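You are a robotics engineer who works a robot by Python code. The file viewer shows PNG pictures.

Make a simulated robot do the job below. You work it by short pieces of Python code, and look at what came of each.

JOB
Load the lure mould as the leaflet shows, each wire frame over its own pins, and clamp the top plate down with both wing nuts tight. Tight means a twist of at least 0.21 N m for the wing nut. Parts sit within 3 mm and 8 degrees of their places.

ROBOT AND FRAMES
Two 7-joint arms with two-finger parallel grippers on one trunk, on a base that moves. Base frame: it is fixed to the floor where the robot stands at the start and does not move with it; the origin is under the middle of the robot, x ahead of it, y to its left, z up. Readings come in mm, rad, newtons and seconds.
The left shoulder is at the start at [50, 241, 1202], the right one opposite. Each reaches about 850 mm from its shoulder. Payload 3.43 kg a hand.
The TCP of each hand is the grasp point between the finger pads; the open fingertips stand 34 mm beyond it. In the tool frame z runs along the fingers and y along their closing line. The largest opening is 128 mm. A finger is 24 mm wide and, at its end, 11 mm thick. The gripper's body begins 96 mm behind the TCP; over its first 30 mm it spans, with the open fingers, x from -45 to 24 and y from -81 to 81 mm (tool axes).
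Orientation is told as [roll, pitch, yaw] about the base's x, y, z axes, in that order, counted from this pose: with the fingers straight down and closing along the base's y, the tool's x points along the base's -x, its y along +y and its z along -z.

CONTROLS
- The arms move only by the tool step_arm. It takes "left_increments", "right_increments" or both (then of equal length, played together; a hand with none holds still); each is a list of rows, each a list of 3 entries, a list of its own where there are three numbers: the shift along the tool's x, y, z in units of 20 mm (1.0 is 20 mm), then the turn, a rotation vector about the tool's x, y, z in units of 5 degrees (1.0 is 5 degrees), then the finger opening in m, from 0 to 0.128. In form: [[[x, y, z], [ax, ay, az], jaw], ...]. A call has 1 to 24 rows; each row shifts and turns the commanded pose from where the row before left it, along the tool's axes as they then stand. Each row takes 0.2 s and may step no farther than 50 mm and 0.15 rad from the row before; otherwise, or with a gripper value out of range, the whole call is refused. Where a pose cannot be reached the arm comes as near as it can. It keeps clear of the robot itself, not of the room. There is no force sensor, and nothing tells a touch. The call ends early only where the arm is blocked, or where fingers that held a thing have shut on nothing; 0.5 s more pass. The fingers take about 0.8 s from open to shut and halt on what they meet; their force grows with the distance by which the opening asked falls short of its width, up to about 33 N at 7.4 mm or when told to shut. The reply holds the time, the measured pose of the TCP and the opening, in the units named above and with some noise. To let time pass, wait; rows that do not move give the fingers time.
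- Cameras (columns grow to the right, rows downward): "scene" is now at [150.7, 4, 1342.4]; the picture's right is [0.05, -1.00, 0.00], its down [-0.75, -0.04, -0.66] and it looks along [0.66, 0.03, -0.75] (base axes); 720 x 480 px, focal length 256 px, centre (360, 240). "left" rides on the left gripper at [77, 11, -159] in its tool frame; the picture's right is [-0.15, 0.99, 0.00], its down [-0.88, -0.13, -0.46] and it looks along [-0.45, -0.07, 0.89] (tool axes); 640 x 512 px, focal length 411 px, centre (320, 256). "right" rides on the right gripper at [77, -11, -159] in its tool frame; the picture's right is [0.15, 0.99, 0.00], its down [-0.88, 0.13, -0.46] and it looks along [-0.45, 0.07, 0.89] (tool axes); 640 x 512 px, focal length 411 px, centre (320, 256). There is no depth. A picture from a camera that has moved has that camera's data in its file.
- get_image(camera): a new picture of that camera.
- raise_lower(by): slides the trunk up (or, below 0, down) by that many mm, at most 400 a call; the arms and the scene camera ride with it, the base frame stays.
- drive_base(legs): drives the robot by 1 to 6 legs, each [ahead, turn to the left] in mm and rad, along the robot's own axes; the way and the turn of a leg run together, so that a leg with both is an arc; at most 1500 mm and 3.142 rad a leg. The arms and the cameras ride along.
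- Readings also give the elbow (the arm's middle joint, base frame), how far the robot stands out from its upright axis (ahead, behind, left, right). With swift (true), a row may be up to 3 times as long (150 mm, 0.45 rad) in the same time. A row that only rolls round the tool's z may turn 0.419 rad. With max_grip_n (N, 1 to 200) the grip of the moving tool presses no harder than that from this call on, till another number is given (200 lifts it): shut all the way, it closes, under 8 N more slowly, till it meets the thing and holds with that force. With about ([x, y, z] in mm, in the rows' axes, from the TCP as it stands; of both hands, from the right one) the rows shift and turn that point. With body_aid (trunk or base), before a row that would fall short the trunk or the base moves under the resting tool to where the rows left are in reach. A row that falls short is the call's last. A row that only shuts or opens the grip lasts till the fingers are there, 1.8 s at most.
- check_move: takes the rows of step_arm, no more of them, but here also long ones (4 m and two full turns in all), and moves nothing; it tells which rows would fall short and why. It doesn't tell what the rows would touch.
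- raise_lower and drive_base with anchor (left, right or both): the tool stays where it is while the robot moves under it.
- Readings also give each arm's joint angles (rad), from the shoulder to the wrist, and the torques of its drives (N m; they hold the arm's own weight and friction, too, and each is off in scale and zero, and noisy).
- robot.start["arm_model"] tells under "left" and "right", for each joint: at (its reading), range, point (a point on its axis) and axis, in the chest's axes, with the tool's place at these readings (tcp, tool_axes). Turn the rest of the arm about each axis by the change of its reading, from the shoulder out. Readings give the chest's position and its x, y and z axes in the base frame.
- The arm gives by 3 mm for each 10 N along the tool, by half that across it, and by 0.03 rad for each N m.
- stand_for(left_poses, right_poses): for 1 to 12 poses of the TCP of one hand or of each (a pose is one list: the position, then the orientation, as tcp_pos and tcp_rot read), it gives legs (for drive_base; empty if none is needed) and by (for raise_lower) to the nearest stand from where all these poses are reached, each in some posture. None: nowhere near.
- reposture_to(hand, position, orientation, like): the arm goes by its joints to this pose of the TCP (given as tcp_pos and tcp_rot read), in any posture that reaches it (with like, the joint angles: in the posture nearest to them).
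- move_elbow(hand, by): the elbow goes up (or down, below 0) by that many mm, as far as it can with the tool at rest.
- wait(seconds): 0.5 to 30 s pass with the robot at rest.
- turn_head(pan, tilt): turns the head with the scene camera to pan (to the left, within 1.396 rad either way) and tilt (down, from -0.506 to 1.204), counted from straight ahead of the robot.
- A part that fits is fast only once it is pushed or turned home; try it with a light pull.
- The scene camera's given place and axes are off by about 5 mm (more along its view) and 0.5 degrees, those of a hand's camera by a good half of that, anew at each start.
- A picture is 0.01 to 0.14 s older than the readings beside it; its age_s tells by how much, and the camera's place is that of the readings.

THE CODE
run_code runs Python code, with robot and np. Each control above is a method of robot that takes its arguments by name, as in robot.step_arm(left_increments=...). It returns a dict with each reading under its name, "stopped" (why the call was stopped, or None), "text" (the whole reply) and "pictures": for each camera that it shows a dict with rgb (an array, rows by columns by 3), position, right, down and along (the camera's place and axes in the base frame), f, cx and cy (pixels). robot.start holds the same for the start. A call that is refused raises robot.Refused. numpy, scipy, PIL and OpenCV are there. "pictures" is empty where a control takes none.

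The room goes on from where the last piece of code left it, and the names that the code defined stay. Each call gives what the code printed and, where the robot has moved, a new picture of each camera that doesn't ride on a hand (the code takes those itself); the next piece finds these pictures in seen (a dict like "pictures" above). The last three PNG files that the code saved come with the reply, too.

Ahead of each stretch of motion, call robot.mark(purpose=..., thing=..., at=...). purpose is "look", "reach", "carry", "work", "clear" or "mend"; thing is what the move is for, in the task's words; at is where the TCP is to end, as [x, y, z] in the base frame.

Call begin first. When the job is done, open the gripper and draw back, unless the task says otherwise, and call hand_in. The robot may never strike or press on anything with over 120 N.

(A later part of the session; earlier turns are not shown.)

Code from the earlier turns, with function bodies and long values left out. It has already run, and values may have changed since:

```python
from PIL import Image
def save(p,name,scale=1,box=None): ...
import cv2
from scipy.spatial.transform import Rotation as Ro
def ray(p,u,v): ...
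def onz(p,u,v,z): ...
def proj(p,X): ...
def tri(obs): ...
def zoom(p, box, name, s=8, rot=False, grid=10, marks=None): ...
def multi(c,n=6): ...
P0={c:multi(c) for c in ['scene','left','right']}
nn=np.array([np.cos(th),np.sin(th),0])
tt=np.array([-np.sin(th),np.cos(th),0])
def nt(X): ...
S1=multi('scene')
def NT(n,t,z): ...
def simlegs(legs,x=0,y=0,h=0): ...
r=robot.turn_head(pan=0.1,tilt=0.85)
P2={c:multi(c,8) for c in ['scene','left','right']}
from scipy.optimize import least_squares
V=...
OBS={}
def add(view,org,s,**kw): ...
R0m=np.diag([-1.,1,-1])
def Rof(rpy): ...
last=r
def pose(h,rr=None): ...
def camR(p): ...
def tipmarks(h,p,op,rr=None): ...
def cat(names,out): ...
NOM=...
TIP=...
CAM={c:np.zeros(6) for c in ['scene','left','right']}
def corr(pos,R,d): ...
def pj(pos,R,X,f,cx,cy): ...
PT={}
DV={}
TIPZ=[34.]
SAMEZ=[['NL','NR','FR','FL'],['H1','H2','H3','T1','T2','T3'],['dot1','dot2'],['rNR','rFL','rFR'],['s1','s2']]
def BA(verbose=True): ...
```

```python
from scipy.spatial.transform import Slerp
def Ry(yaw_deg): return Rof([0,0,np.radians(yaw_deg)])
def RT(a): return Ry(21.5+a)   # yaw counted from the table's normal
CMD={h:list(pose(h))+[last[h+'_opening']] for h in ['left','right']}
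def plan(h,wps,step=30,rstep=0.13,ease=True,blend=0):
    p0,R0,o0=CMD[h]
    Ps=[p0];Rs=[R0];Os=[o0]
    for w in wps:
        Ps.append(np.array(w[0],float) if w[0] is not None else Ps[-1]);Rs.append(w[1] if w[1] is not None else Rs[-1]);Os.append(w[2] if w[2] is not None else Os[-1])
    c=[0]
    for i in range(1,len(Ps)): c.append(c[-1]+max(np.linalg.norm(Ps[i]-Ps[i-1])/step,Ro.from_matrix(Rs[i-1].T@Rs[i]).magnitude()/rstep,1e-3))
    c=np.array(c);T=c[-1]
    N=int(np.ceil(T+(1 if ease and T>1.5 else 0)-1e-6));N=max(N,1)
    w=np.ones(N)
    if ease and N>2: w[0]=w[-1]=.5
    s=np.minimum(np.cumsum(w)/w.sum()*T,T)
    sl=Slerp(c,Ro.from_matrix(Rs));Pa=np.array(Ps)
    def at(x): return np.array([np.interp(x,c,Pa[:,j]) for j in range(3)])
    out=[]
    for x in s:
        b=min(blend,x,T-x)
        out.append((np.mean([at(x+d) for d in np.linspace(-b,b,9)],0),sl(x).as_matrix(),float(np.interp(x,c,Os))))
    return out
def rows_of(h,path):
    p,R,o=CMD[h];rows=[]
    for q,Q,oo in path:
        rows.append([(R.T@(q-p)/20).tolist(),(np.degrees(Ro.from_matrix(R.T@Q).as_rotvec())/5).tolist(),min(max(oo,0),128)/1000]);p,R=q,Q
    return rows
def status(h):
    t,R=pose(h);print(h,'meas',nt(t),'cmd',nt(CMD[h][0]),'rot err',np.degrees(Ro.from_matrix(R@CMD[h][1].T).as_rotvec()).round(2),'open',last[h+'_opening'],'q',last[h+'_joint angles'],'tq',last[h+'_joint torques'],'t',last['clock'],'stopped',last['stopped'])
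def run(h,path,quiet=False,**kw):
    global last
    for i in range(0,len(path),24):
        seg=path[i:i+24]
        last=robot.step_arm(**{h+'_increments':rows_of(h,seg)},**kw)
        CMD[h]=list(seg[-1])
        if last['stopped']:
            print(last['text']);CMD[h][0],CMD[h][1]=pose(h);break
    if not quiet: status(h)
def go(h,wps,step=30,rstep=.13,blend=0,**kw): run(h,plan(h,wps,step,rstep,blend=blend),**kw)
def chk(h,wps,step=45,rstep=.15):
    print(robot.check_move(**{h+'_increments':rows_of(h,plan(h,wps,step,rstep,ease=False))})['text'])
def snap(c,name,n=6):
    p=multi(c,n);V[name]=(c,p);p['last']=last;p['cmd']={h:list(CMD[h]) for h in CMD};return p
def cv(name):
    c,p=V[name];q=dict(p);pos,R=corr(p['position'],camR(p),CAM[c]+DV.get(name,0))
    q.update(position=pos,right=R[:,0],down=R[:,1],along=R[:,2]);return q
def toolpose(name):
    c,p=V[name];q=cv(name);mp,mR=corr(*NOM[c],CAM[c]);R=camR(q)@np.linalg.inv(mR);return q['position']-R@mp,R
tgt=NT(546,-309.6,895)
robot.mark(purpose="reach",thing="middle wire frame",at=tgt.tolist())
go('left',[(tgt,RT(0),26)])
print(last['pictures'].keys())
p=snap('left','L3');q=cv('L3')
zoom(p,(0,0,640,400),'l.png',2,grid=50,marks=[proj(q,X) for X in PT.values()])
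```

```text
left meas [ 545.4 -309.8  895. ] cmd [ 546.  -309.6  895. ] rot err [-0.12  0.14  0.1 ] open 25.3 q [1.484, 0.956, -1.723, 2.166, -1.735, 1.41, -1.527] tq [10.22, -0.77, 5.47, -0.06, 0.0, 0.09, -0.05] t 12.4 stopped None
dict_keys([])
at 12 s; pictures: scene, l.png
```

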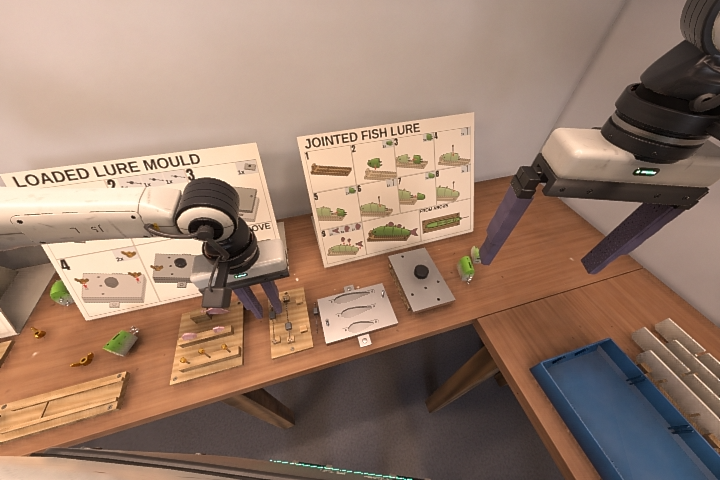

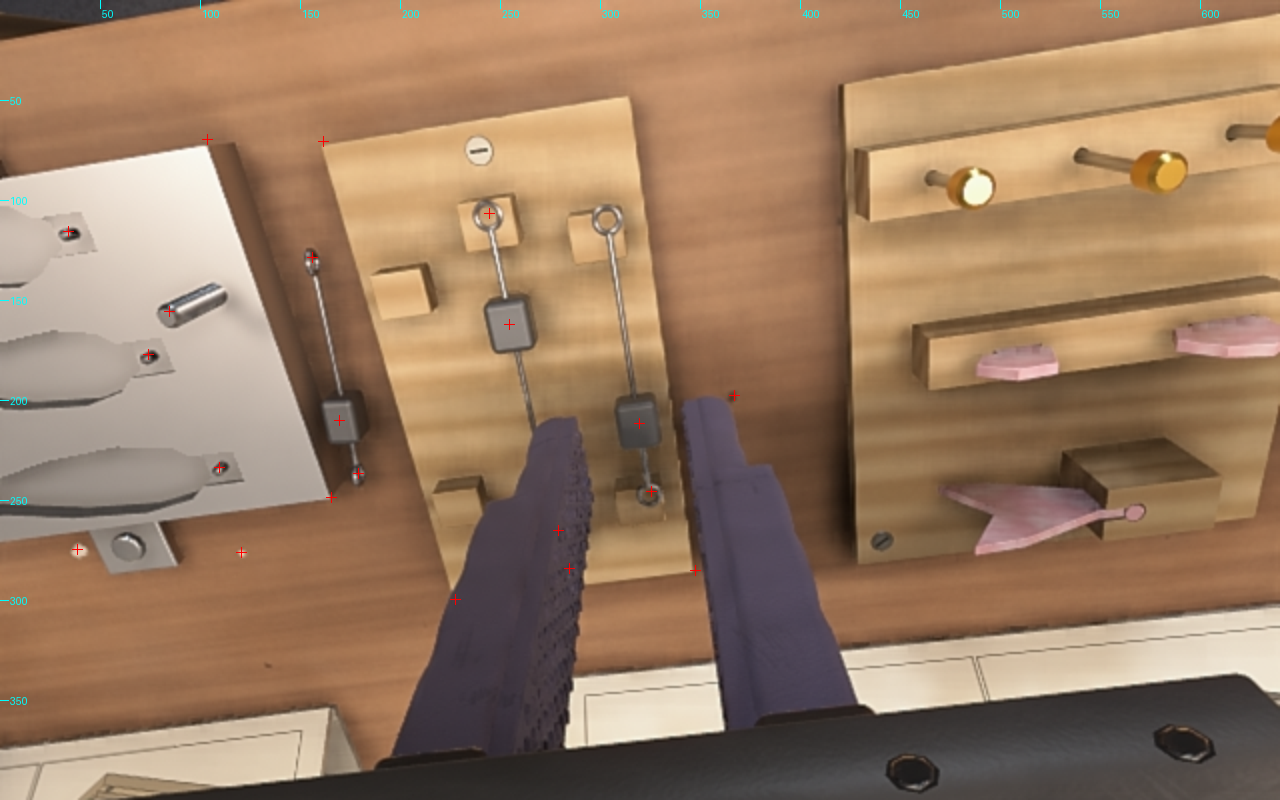

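```python
zoom(p,(20,60,220,290),'l.png',6)
zoom(p,(200,35,380,290),'r.png',6)
zoom(p,(135,115,215,260),'s.png',10)
```

```text
at 12 s; pictures: l.png, r.png, s.png
```

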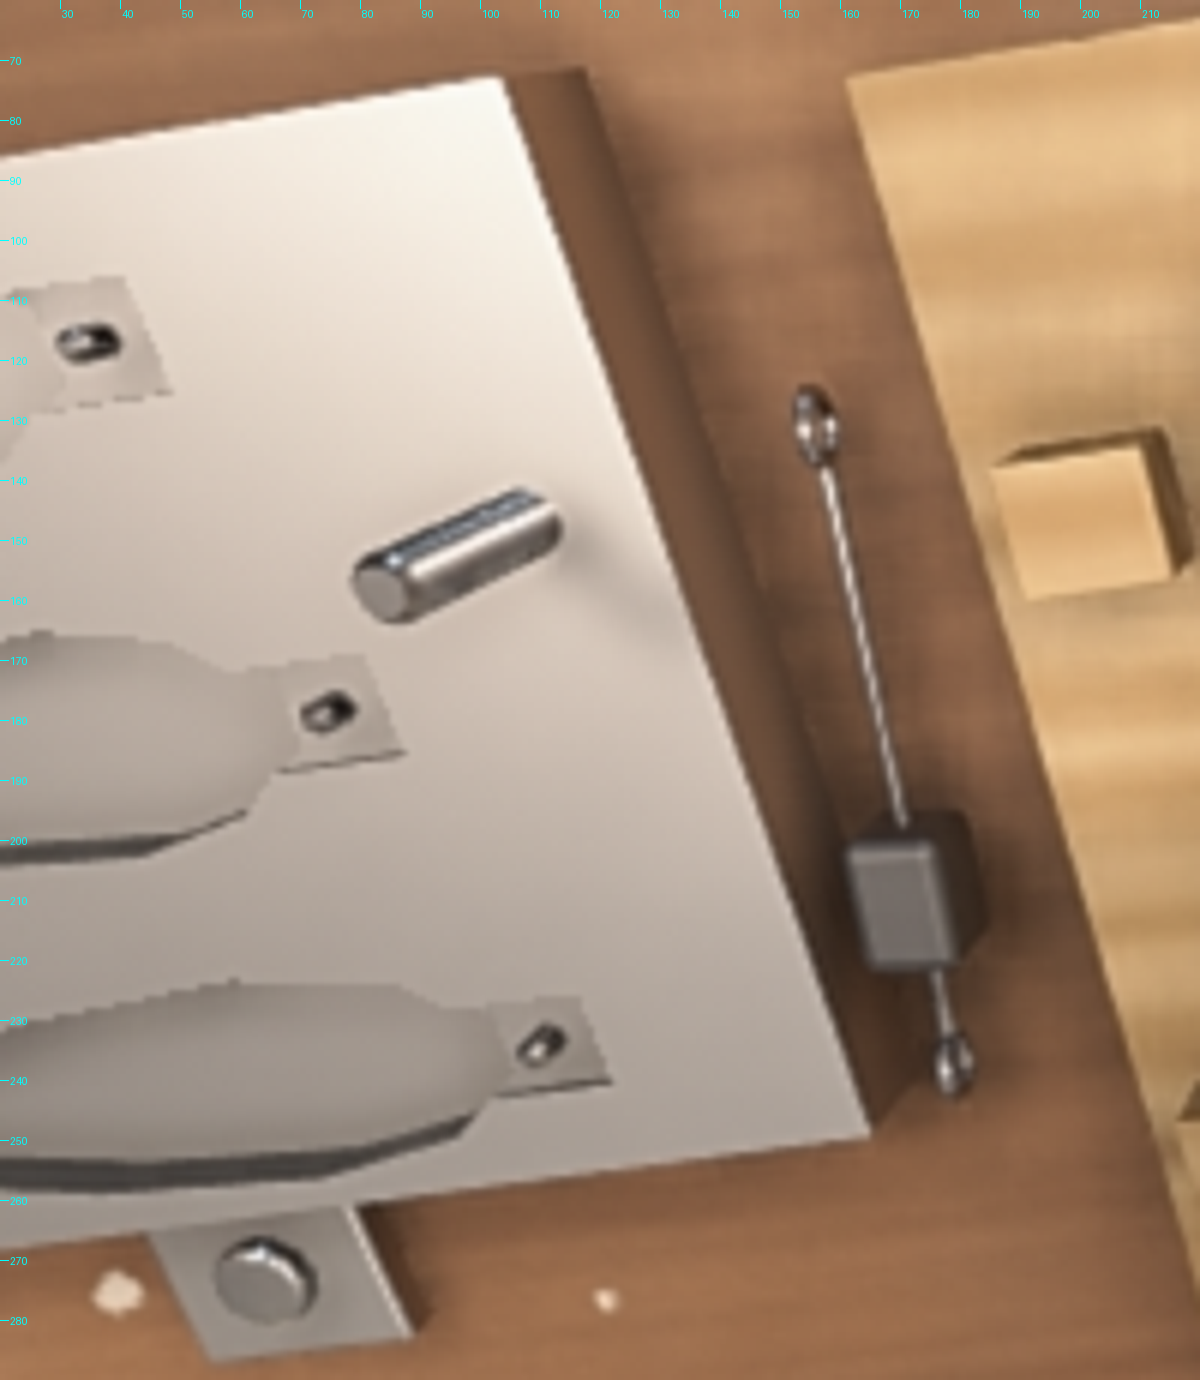

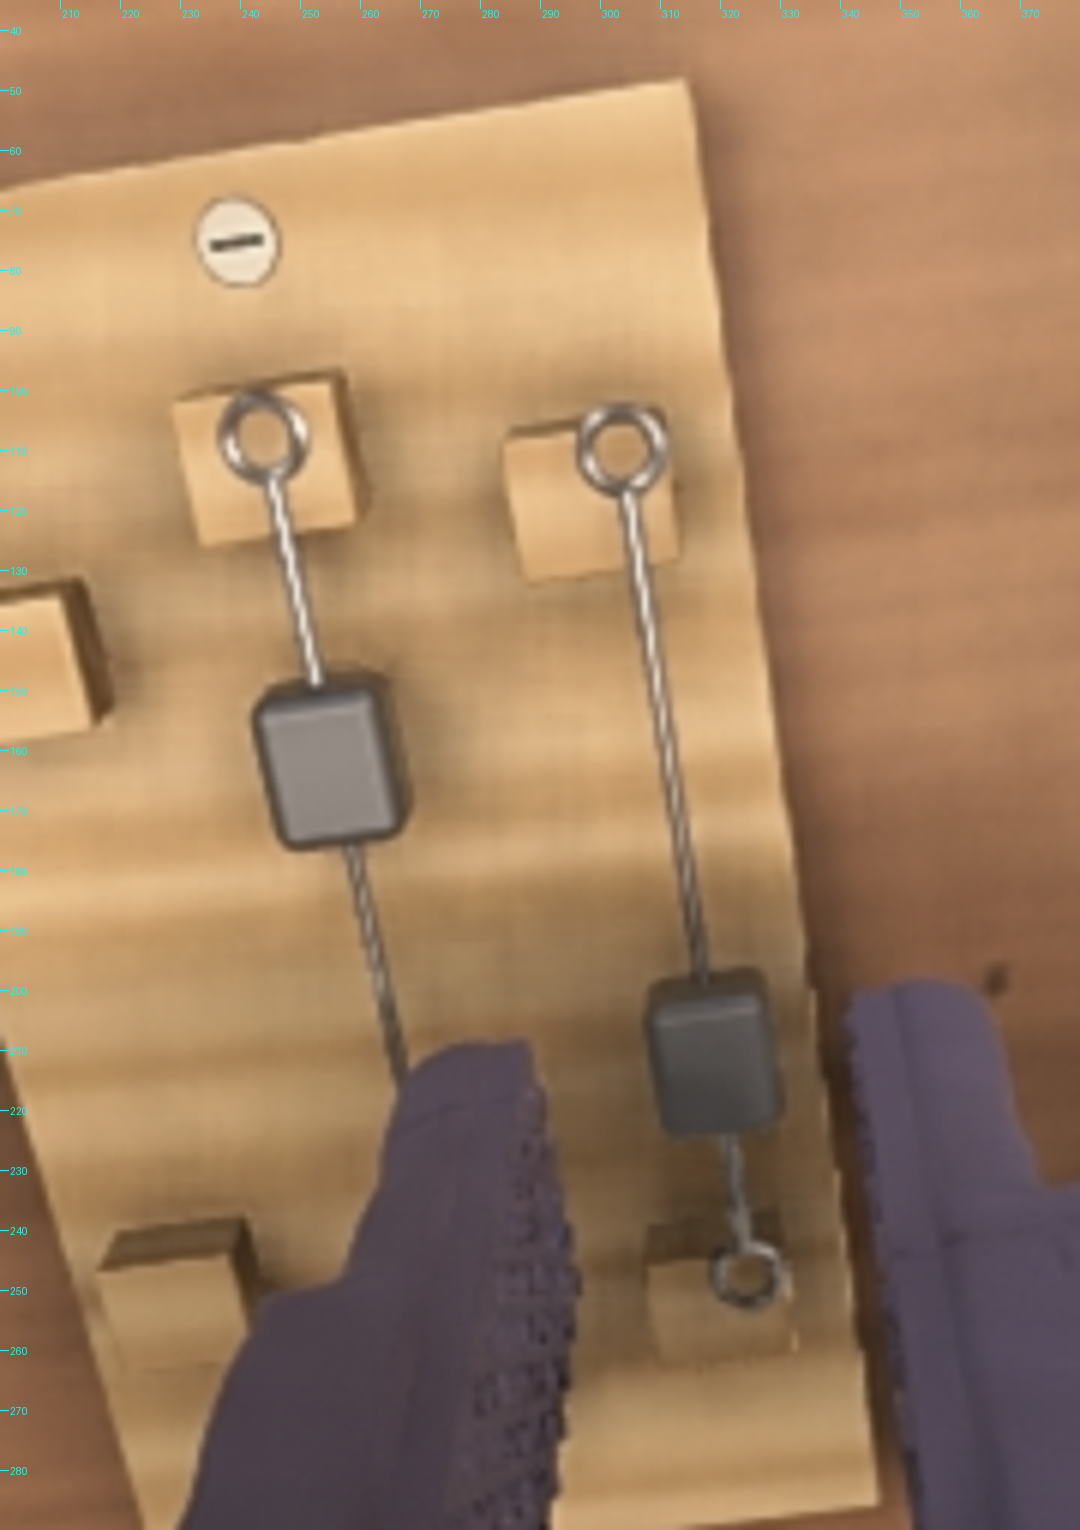

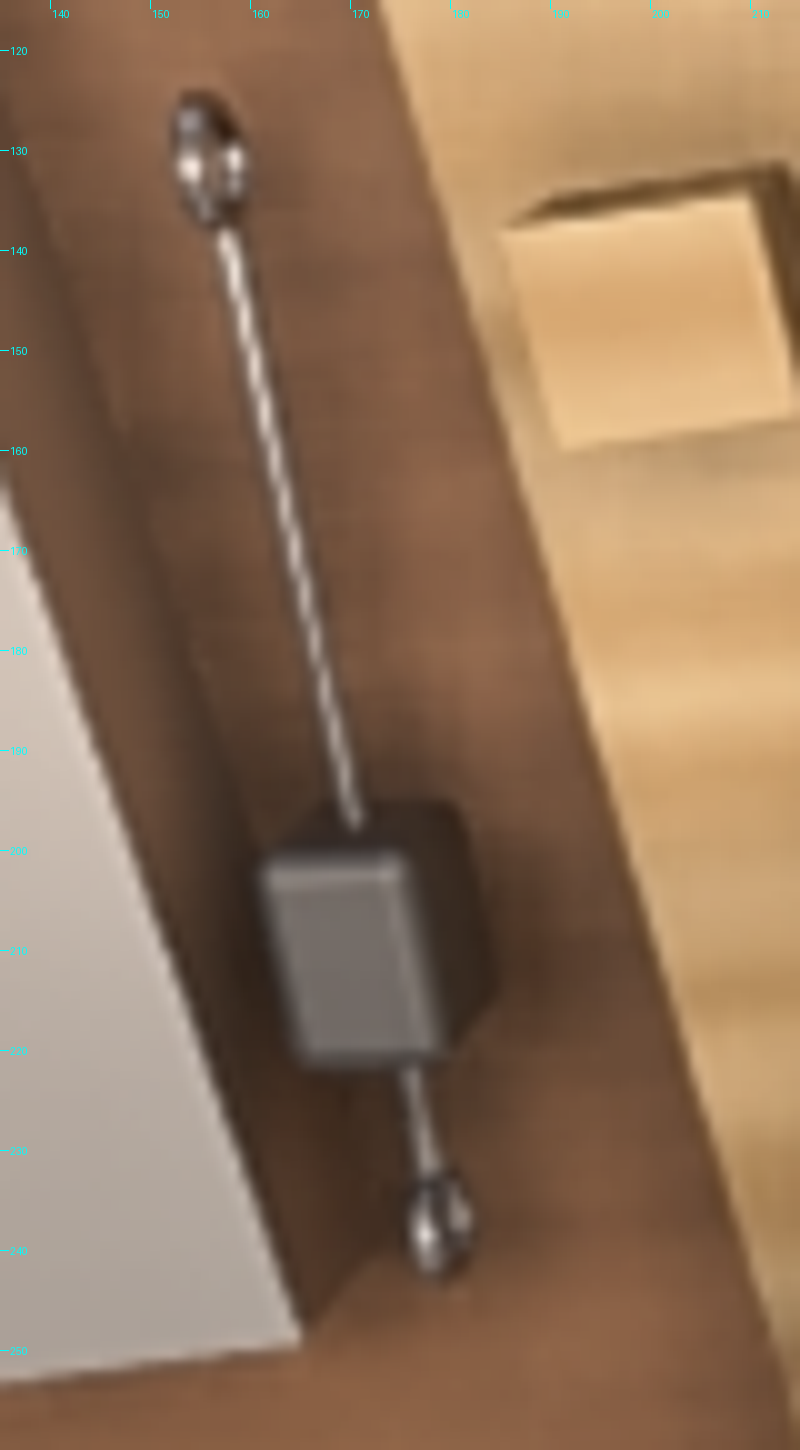

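```python
add('L3',(20,60),6,NL=(501,74),FL=(873,1137),H1=(88,343),H2=(329,711),H3=(541,1046),s1=(381,594),cr1=(119,1293),cr2=(606,1300),rNR=(845,77),NLb=(584,66),bC1=(1081,523))
add('L3',(200,35),6,Bh=(263,438),At=(622,449),Ah=(748,1274),Aw=(716,1071),Bw=(328,774),rFL=(880,1505),dot2=(996,980),rNL=(688,77),scr0=(237,242),bC2=(177,1311))
add('L3',(135,115),10,Ct=(208,159),Ch=(440,1224),Cw=(349,966))
add('L2',(270,0),8,bC1=(575,305),bC2=(832,823))
add('R0',(170,270),6,rNL=(1285,80),scr0=(1093,151))
add('S2',(260,270),10,rNL=(112,888),scr0=(323,788),bC1=(436,583),bC2=(391,305))
BA()
for k,X in PT.items(): print(k,nt(X),end='; ')
t_,R_=toolpose('L3');print('\ntool',nt(t_),np.degrees(Ro.from_matrix(R_@RT(0).T).as_rotvec()))
q=cv('L3')
def m(q,org,s,a,b,z): return nt(onz(q,org[0]+a/s,org[1]+b/s,z))
print('Cw top corners',[m(q,(135,115),10,a,b,829.5) for a,b in [(255,858),(408,846),(452,1062),(298,1072)]])
print('Bw corners',[m(q,(200,35),6,a,b,839.5) for a,b in [(248,700),(380,680),(408,838),(280,856)]])
print('eye',[m(q,(200,35),6,a,b,835) for a,b in [(576,452),(594,451),(650,447),(668,446)]])
print('blk',[m(q,(20,60),6,a,b,834) for a,b in [(990,467),(1142,445),(1173,577),(1028,601)]])
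print('NLb',m(q,(20,60),6,584,66,818.3))
print('pin',[m(q,(20,60),6,a,b,835) for a,b in [(85,322),(90,364),(55,347),(122,339)]])
```

```text
R0 rms 0.18 [] [0.6 0.3 0.3]
S2 rms 0.2 [] [-0. -0.  0.]
L2 rms 0.14 [] [-0.3 -0.3  0.1]
R2 rms 0.1 [] [-0.4  0.4 -0.1]
L3 rms 0.12 [] [ 0.2 -0.4 -0.3]
tip left [0. 0.]; tip left [ 0.1 -0.3]; tip left [-0.5 -0.3]; tip left [0.5 0.9]; tip right [ 0.2 -0.5]; tip right [-0.1  0.3]; tip right [ 0. -1.]; tip right [-0.2  0.7]; 
scene [-0.21 -0.26  1.68] [-0.11  0.19 -0.08]
left [ 0.85 -3.64 -3.04] [-0.01  0.03  0.03]
right [ 2.06 -2.24  4.89] [0.23 0.3  0.21]
tipz 32.311432216300794
NL [ 460.5 -405.1  833.8]; NR [ 460.5 -555.9  833.9]; FR [ 559.  -555.8  833.9]; FL [ 559.  -405.1  834. ]; H1 [ 475.7 -448.3  834.3]; T1 [ 475.4 -512.5  834.2]; H2 [ 509.6 -441.3  834.1]; T2 [ 509.7 -519.6  834.3]; H3 [ 544.8 -434.5  834.2]; T3 [ 544.4 -526.5  834.3]; s1 [ 495.8 -416.5  859.3]; s2 [ 525.4 -544.6  859.3]; cr1 [ 572.6 -502.5  817.9]; cr2 [ 581.1 -448.9  818.1]; dot1 [ 451.  -552.8  818. ]; dot2 [ 549.9 -281.7  818. ]; rNR [ 464.8 -380.   825.4]; rFL [ 604.9 -300.2  825.7]; rFR [ 605.  -380.4  825.4]; Ah [ 570.5 -310.   835. ]; Bt [ 579.2 -339.7  835.4]; Bh [ 486.7 -339.6  836.2]; Aw [ 546.8 -309.8  840.6]; Bw [ 514.2 -339.4  841.2]; Cw [ 537.4 -397.1  829.4]; Ct [ 492.4 -392.5  824.3]; Ch [ 556.5 -399.2  823.9]; scr [ 597.8 -340.5  827.1]; At [ 491.7 -309.7  837.3]; bC1 [ 502.7 -367.3  835.2]; rNL [ 464.9 -300.1  826.5]; scr0 [ 471.7 -340.   827.2]; bC2 [ 566.7 -367.3  835. ]; 
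tool [ 545.4 -309.8  895.2] [-0.37211393  0.10736122  0.13672801]
Cw top corners [array([ 530.2, -400.4,  829.5]), array([ 530.7, -391.4,  829.5]), array([ 544.1, -392.9,  829.5]), array([ 543.4, -402.1,  829.5])]
Bw corners [array([ 507.3, -345.2,  839.5]), array([ 507.3, -333.5,  839.5]), array([ 521.3, -333.9,  839.5]), array([ 521.3, -345.6,  839.5])]
eye [array([ 491.7, -313.8,  835. ]), array([ 491.8, -312.2,  835. ]), array([ 492.2, -307.5,  835. ]), array([ 492.3, -305.9,  835. ])]
blk [array([ 497. , -374.3,  834. ]), array([ 497.1, -360.6,  834. ]), array([ 508.7, -360.8,  834. ]), array([ 509. , -374.4,  834. ])]
NLb [ 460.6 -405.2  818.3]
pin [array([ 473.9, -447.3,  835. ]), array([ 477.3, -448.5,  835. ]), array([ 475.5, -450.8,  835. ]), array([ 475.7, -444.8,  835. ])]
at 12 s; pictures: none, as the robot has not moved
```

```python
tgt=NT(546.8,-309.6,868.4)
robot.mark(purpose="reach",thing="middle wire frame",at=tgt.tolist())
go('left',[(tgt,RT(0),20)],step=15)
go('left',[(None,None,0)],max_grip_n=16)
p=snap('left','L4');q=cv('L4')
zoom(p,(200,35,400,300),'l.png',5,marks=[proj(q,X) for X in PT.values()])
```

```text
left meas [ 546.5 -309.7  870.1] cmd [ 546.8 -309.6  868.4] rot err [-0.11  0.27  0.1 ] open 19.6 q [1.429, 0.939, -1.752, 2.133, -1.798, 1.367, -1.531] tq [10.12, -0.47, 5.33, 0.86, -0.12, -0.08, 0.05] t 13.4 stopped None
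left meas [ 547.  -309.7  870. ] cmd [ 546.8 -309.6  868.4] rot err [-0.06  0.16  0.1 ] open 11.2 q [1.428, 0.941, -1.751, 2.131, -1.799, 1.367, -1.531] tq [10.07, -0.43, 5.43, 0.73, -0.03, 0.04, 0.01] t 14.4 stopped None
at 14 s; pictures: scene, l.png
```

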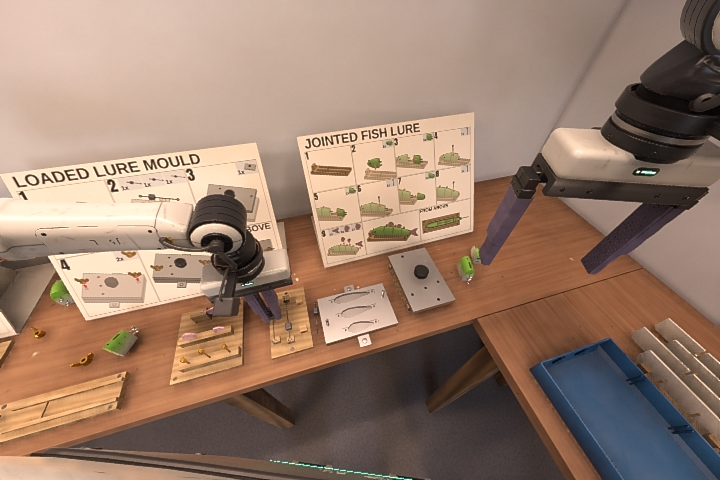

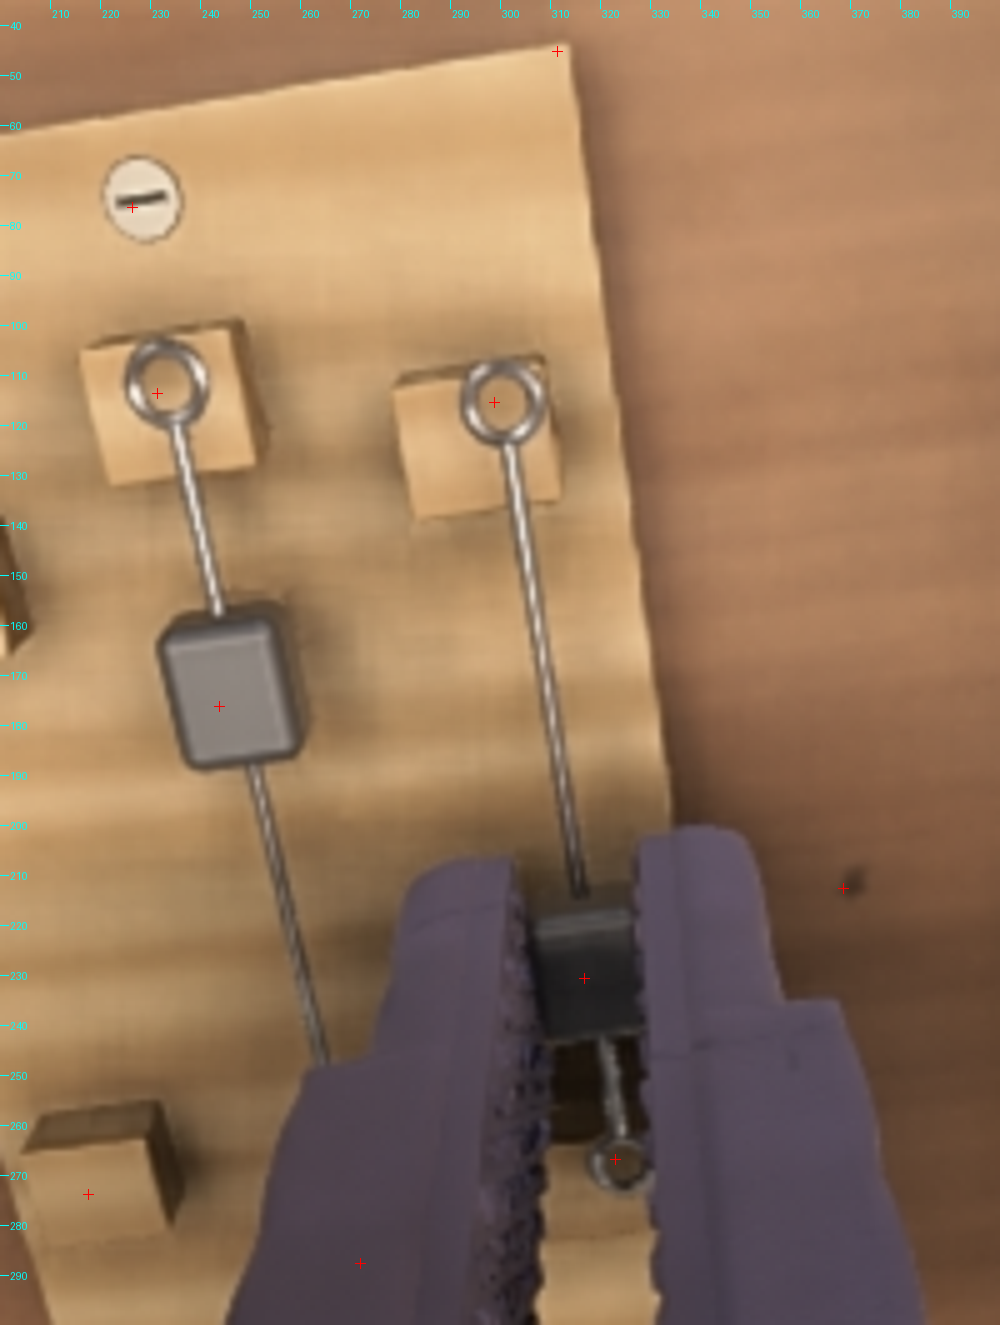

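```python
def pnp(name,verbose=True,skip=()):
    c,p=V[name];ks=[k for k in OBS if name in OBS[k] and k in PT and k not in skip]
    X=np.array([PT[k] for k in ks]);uv=np.array([OBS[k][name] for k in ks])
    f=lambda d:np.concatenate([(pj(*corr(p['position'],camR(p),CAM[c]+d),X,p['f'],p['cx'],p['cy'])-uv).ravel()/.4,d/np.array([.8,.8,.8,.002,.002,.002])])
    s=least_squares(f,np.zeros(6),x_scale='jac');DV[name]=s.x
    if verbose:
        print(name,'dv',s.x[:3].round(2),'res',dict(zip(ks,(s.fun[:-6]*.4).reshape(-1,2).round(1).tolist())))
        if c!='scene':
            t_,R_=toolpose(name);print(' tool',nt(t_),'rot vs cmd',np.degrees(Ro.from_matrix(R_@p['cmd'][c][1].T).as_rotvec()).round(2))
add('L4',(200,35),5,scr0=(142,198),rNL=(569,42),Bh=(166,383),dot2=(853,882),Bw=(229,698),bC2=(97,1190))
pnp('L4')
tgt=NT(509.6,-465.1,878)
robot.mark(purpose="carry",thing="middle wire frame",at=tgt.tolist())
go('left',[(NT(546.8,-309.6,915),RT(0),None),(NT(530,-385,928),RT(45),None),(NT(509.6,-465.1,918),RT(90),None),(tgt,RT(90),None)],step=20,rstep=.145,blend=1.0)
p=snap('left','L5');q=cv('L5')
zoom(p,(170,30,450,350),'l.png',4,marks=[proj(q,X) for X in PT.values()])
p=snap('right','R5');q=cv('R5')
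zoom(p,(465,95,640,245),'r.png',8)
```

```text
L4 dv [-0.81  0.54  0.52] res {'dot2': [0.1, -0.0], 'Bh': [0.2, 0.3], 'Bw': [0.0, 0.0], 'rNL': [-0.2, -0.1], 'scr0': [0.0, 0.0], 'bC2': [-0.2, -0.2]}
 tool [ 547.2 -310.1  868.6] rot vs cmd [-0.25  0.18  0.13]
left meas [ 508.  -465.5  878.1] cmd [ 509.6 -465.1  878. ] rot err [-0.03 -0.07  0.05] open 11.2 q [1.414, 0.407, -1.681, 1.864, -1.759, 1.449, 0.291] tq [12.6, -1.37, 6.15, 0.63, -0.1, -0.06, -0.03] t 18.2 stopped None
at 18 s; pictures: scene, l.png, r.png
```

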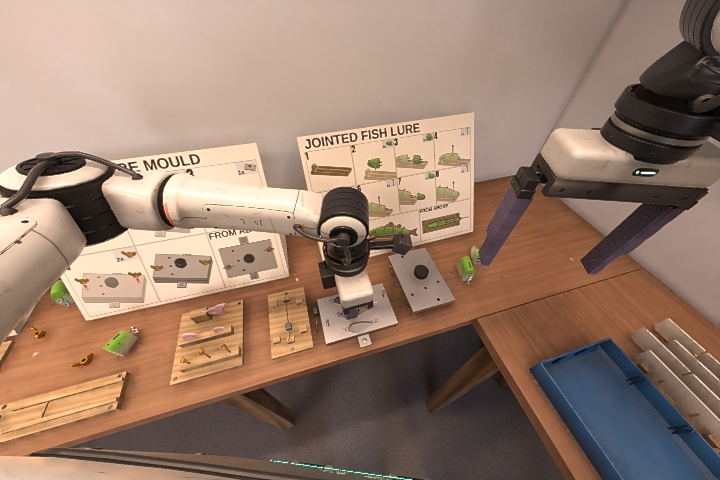

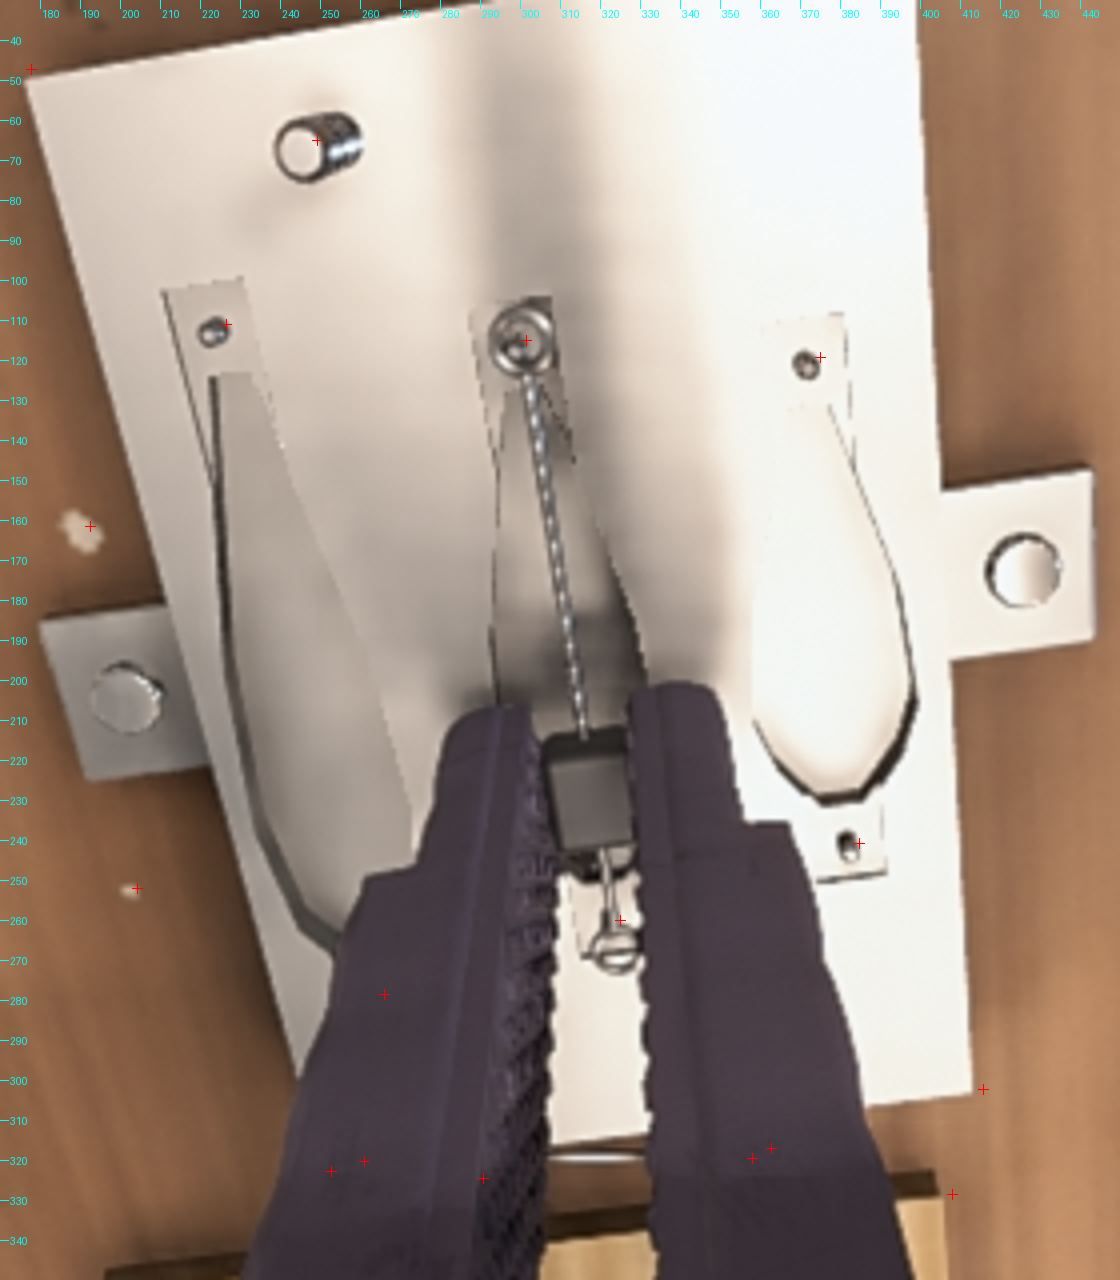

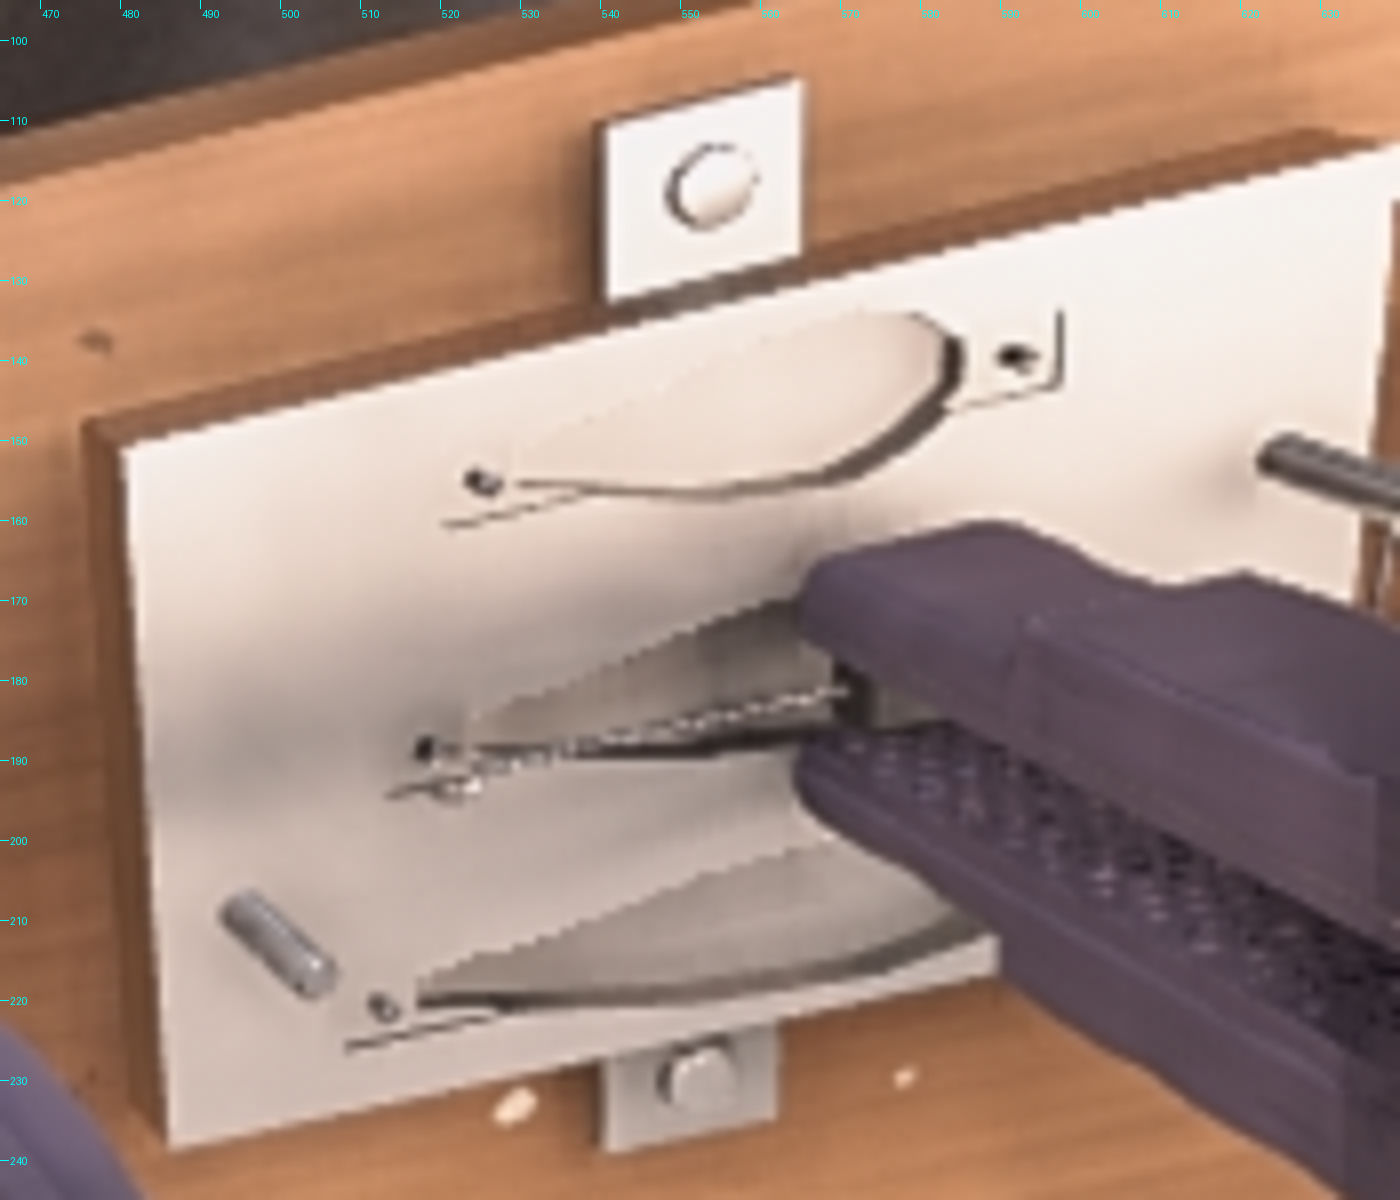

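```python
add('L5',(170,30),4,FR=(23,80),s2=(299,151),T3=(214,332),T1=(806,365),H1=(848,846),cr1=(81,531),cr2=(131,891),NL=(973,1093),rNR=(938,1195),tabN=(1026,571),tabF=(124,702))
add('R2',(465,95),8,tabN=(716,188),tabF=(701,1078))
add('L2',(140,10),7,tabN=(471,289),tabF=(971,1070))
add('L3',(20,60),6,tabF=(259,1285))
BA()
def inhand(name,uv,z):
    t_,R_=toolpose(name);return R_.T@(onz(cv(name),*uv,z)-t_)
eT=inhand('L4',(200+503/5,35+402/5),835.8);eH=inhand('L4',(200+622/5,35+1162/5),835.8)
print(eT,eH,np.linalg.norm(eT-eH))
t_,R_=toolpose('L5');print('tool',nt(t_),nt(t_+R_@eT),nt(PT['T2']),nt(t_+R_@eH),nt(PT['H2']))
print(nt(tri([(cv('L5'),300.4,115.1),(cv('R2'),465+456/8,95+787/8)])[0]))
q=cv('L5')
zoom(q,(280,95,320,135),'/tmp/a.png',16,marks=[proj(q,PT['T2']),proj(q,t_+R_@eT)]);zoom(q,(303,243,343,283),'/tmp/b.png',16,marks=[proj(q,PT['H2']),proj(q,t_+R_@eH)]);cat(['/tmp/a.png','/tmp/b.png'],'l.png')
import os;os.remove('/tmp/a.png');os.remove('/tmp/b.png')
```

```text
R0 rms 0.18 [] [0.8 0.2 0.3]
S2 rms 0.21 [] [-0. -0.  0.]
L2 rms 0.15 [] [ 0.  -0.2  0.1]
R2 rms 0.16 [] [-0.3  0.6 -0.1]
L3 rms 0.14 [] [ 0.6 -0.4 -0.2]
L4 rms 0.08 [] [-0.5  0.6  0.6]
L5 rms 0.2 [] [ 1.2 -0.3 -0.6]
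tip left [-0.2 -0.1]; tip left [-0.1 -0.4]; tip left [-0.6 -0.3]; tip left [0.3 0.9]; tip right [ 0.2 -0.5]; tip right [-0.1  0.2]; tip right [ 0.  -0.9]; tip right [-0.3  0.7]; 
scene [-0.41 -0.38  1.76] [-0.13  0.16 -0.1 ]
left [ 0.95 -3.62 -2.99] [-0.01  0.03  0.01]
right [ 1.99 -2.27  4.9 ] [0.22 0.32 0.18]
tipz 32.294381703719864
[54.38970972  0.29626889 32.91748846] [-24.08690238  -0.12292121  32.5470598 ] 78.47860589903259
tool [ 508.5 -466.8  877.7] [ 508.1 -521.2  844.8] [ 510.  -519.2  833.9] [ 508.6 -442.8  845.1] [ 509.9 -440.9  833.8]
[ 508.2 -522.3  849.3]
at 18 s; pictures: l.png
```

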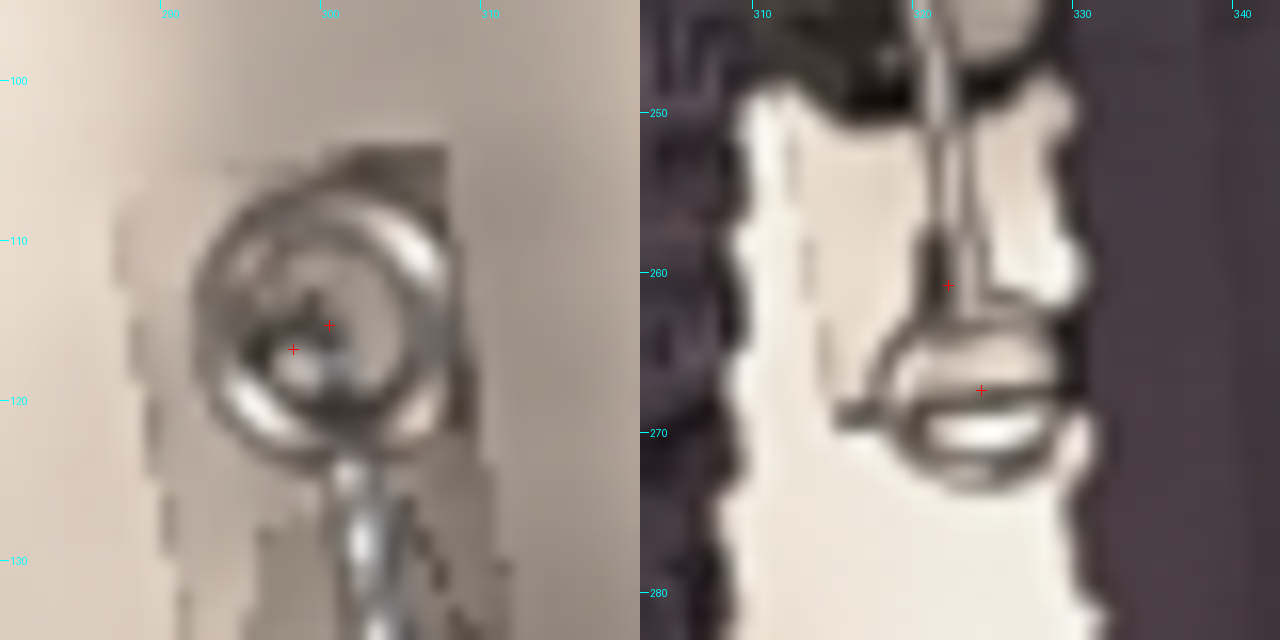

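```python
def ortho(q,X,half=6,res=.2):
    g=np.arange(-half,half+1e-6,res);A,B=np.meshgrid(g,g)
    W=X[None,None,:]-A[...,None]*tt-B[...,None]*nn
    uv=pj(q['position'],camR(q),W,q['f'],q['cx'],q['cy'])-.5
    return cv2.remap(q['rgb'],uv[...,0].astype(np.float32),uv[...,1].astype(np.float32),cv2.INTER_CUBIC),(uv.min()>=0 and uv[...,0].max()<q['rgb'].shape[1] and uv[...,1].max()<q['rgb'].shape[0])
def track(name,refs,keys,thr=.8,half=4,srch=4):
    DV.pop(name,None);q=cv(name)
    for k in keys:
        best=None
        OBS[k].pop(name,None)
        for rf in refs:
            if rf not in OBS[k]: continue
            qr=cv(rf);X=onz(qr,*OBS[k][rf],PT[k][2])
            a,ok1=ortho(qr,X,half);b,ok2=ortho(q,PT[k],half+srch)
            if not(ok1 and ortho(q,PT[k],half)[1]): continue
            M=cv2.matchTemplate(b,a,cv2.TM_CCOEFF_NORMED);_,mx,_,(j,i)=cv2.minMaxLoc(M)
            if not(0<i<M.shape[0]-1 and 0<j<M.shape[1]-1): continue
            sub=lambda l,c,r_:.5*(l-r_)/(l-2*c+r_)
            a_=(j+sub(*M[i,j-1:j+2]))*.2-srch;b_=(i+sub(*M[i-1:i+2,j]))*.2-srch
            if mx>thr and (best is None or mx>best[0]): best=(mx,proj(q,PT[k]-a_*tt-b_*nn))
        if best: OBS[k][name]=tuple(best[1])
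    pnp(name)
def zimg(p,box,s,marks=None,grid=10):
    import io;b=io.BytesIO();b.name='x.png';zoom(p,box,b,s,marks=marks,grid=grid);b.seek(0);return Image.open(b).copy()
def hcat(ims,out):
    o=Image.new('RGB',(sum(i.width for i in ims),max(i.height for i in ims)));x=0
    for i in ims:o.paste(i,(x,0));x+=i.width
    o.save(out)
def around(q,X,half=20,s=12,marks=None):
    u,v=proj(q,X).round().astype(int);return zimg(q,(u-half,v-half,u+half,v+half),s,marks=[proj(q,Y) for Y in marks] if marks is not None else None)
FIX=['NL','NR','FR','FL','s1','s2','cr1','cr2','dot1','dot2','rNR','rFL','rFR','rNL','scr','scr0','tabN','tabF']
def rel(h,dn=0,dt=0,dz=0,dyaw=0,op=None):
    return (CMD[h][0]+NT(dn,dt,dz),Ro.from_euler('z',dyaw,degrees=True).as_matrix()@CMD[h][1],op)
def eyes(name,Tk,Hk):
    t_,R_=toolpose(name);a,b=t_+R_@eT,t_+R_@eH
    print('tail',nt(a),'need',nt(PT[Tk]-a),'head',nt(b),'need',nt(PT[Hk]-b))
    q=cv(name);pr=multi('right');qr=dict(cv('R2'),rgb=pr['rgb'])
    hcat([around(q,PT[Tk],marks=[PT[Tk],a]),around(q,PT[Hk],marks=[PT[Hk],b]),around(qr,PT[Tk],marks=[PT[Tk],a])],'l.png')
go('left',[rel('left',1.6,2.0,-6.3,.4)])
snap('left','L6');track('L6',['L5'],FIX+['T1','T3','H1']);eyes('L6','T2','H2')
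```

```text
left meas [ 509.6 -461.5  872.8] cmd [ 511.2 -463.1  871.7] rot err [-0.17  0.12 -0.06] open 11.2 q [1.403, 0.415, -1.688, 1.862, -1.772, 1.438, 0.291] tq [12.47, -1.31, 6.01, 0.21, -0.12, -0.11, -0.05] t 18.9 stopped None
L6 dv [ 0.26  0.53 -0.87] res {'NL': [-0.2, -0.1], 'FR': [-0.2, -0.1], 'H1': [-0.2, 0.2], 'T1': [-0.0, -0.0], 'T3': [0.0, 0.0], 's2': [0.2, -0.1], 'cr1': [-0.0, 0.1], 'cr2': [-0.4, 0.1], 'rNR': [0.5, -0.0], 'tabN': [-0.0, 0.2], 'tabF': [0.5, -0.1]}
 tool [ 510.4 -464.   871.6] rot vs cmd [-0.06  0.07  0.09]
tail [ 510.5 -518.5  838.7] need [-0.5 -0.8 -4.7] head [ 510.3 -440.   839. ] need [-0.4 -0.9 -5.2]
at 19 s; pictures: scene, l.png
```

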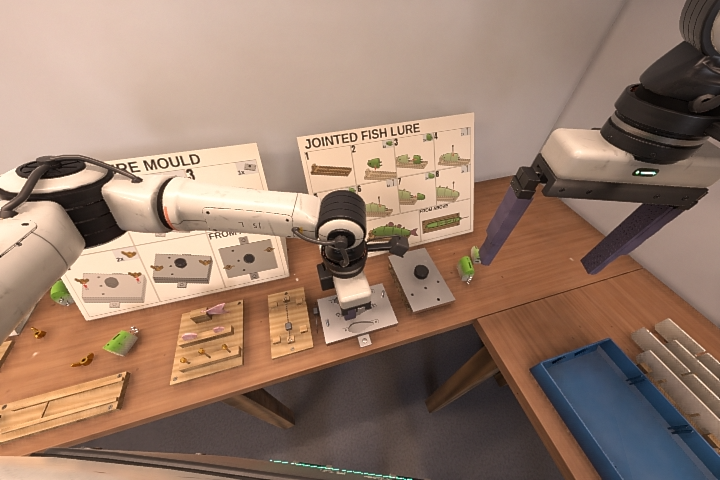

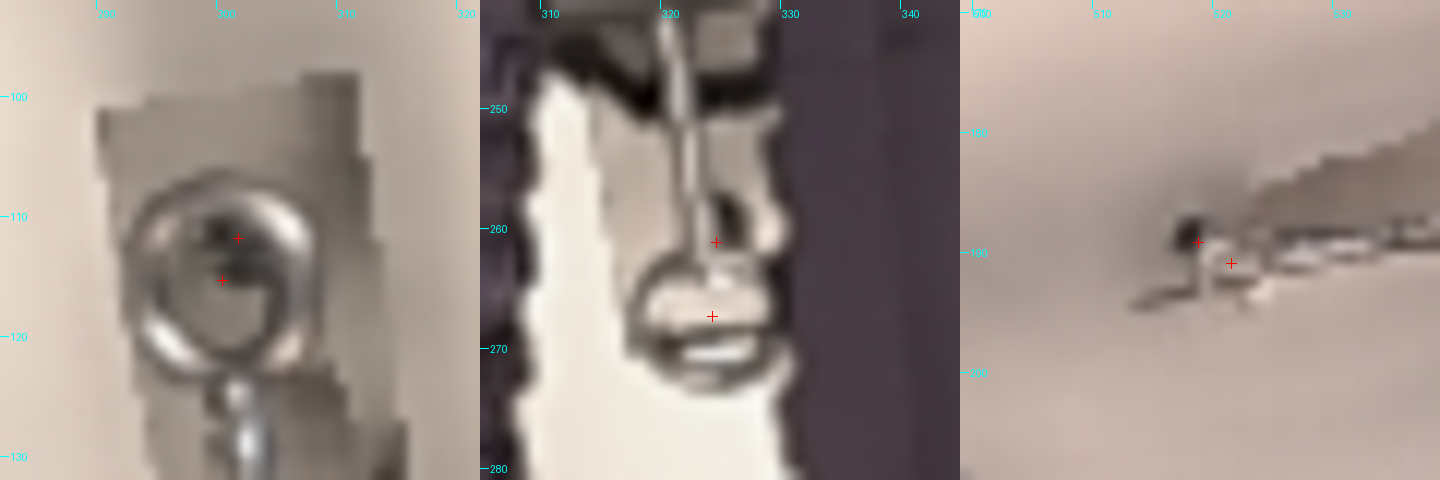

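```python
go('left',[rel('left',-.4,-.7,-4.0,0)])
snap('left','L7');track('L7',['L5'],FIX+['T1','T3','H1']);eyes('L7','T2','H2')
```

```text
left meas [ 510.4 -464.9  871.5] cmd [ 510.8 -463.8  867.7] rot err [-0.02  0.05 -0.06] open 11.2 q [1.4, 0.408, -1.689, 1.854, -1.777, 1.436, 0.29] tq [12.12, -1.57, 5.51, 0.05, 0.01, -0.16, -0.03] t 19.5 stopped None
L7 dv [ 0.09 -0.14  0.04] res {'NL': [-0.3, -0.1], 'FR': [-0.2, -0.1], 'H1': [-0.2, 0.1], 'T1': [-0.1, -0.1], 'T3': [0.0, -0.0], 's2': [0.2, -0.1], 'cr1': [0.0, 0.1], 'cr2': [-0.3, 0.1], 'rNR': [0.4, -0.1], 'tabN': [-0.0, 0.3], 'tabF': [0.5, -0.1]}
 tool [ 510.5 -465.7  869.3] rot vs cmd [-0.04 -0.03  0.06]
tail [ 510.7 -520.1  836.5] need [-0.7  0.9 -2.5] head [ 510.5 -441.6  836.8] need [-0.6  0.7 -3. ]
at 20 s; pictures: scene, l.png
```

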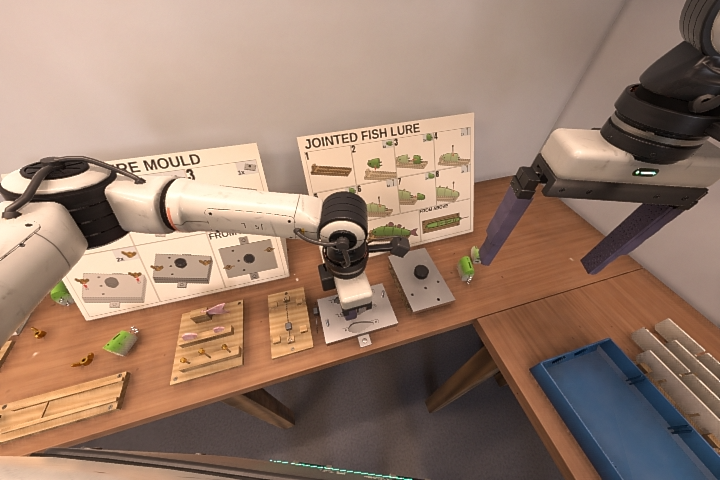

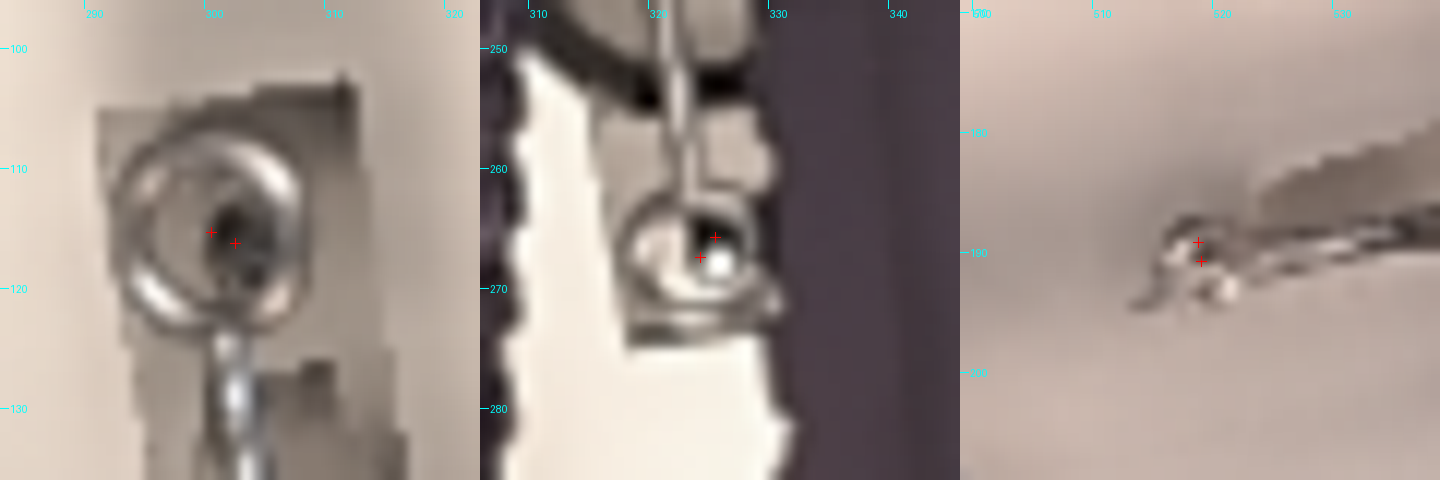

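```python
go('left',[rel('left',-.5,.5,-1.8,0)])
snap('left','L8');track('L8',['L5'],FIX+['T1','T3','H1']);eyes('L8','T2','H2')
```

```text
left meas [ 510.5 -464.8  871.5] cmd [ 510.3 -463.3  865.9] rot err [-0.22 -0.21  0.06] open 11.2 q [1.398, 0.41, -1.689, 1.855, -1.778, 1.435, 0.29] tq [9.74, -1.16, 3.71, 0.47, 0.11, 0.11, 0.05] t 19.9 stopped None
L8 dv [ 0.05 -0.24 -0.04] res {'NL': [-0.3, -0.0], 'FR': [-0.1, -0.0], 'H1': [-0.3, 0.1], 'T1': [-0.1, -0.1], 'T3': [0.0, -0.1], 's2': [0.2, -0.1], 'cr1': [0.1, 0.0], 'cr2': [-0.3, 0.1], 'rNR': [0.5, -0.0], 'tabN': [-0.1, 0.3], 'tabF': [0.3, -0.2]}
 tool [ 510.5 -465.6  869.4] rot vs cmd [-0.1  -0.08  0.03]
tail [ 510.6 -520.1  836.6] need [-0.6  0.9 -2.7] head [ 510.5 -441.6  836.8] need [-0.6  0.7 -3. ]
at 20 s; pictures: scene, l.png
```

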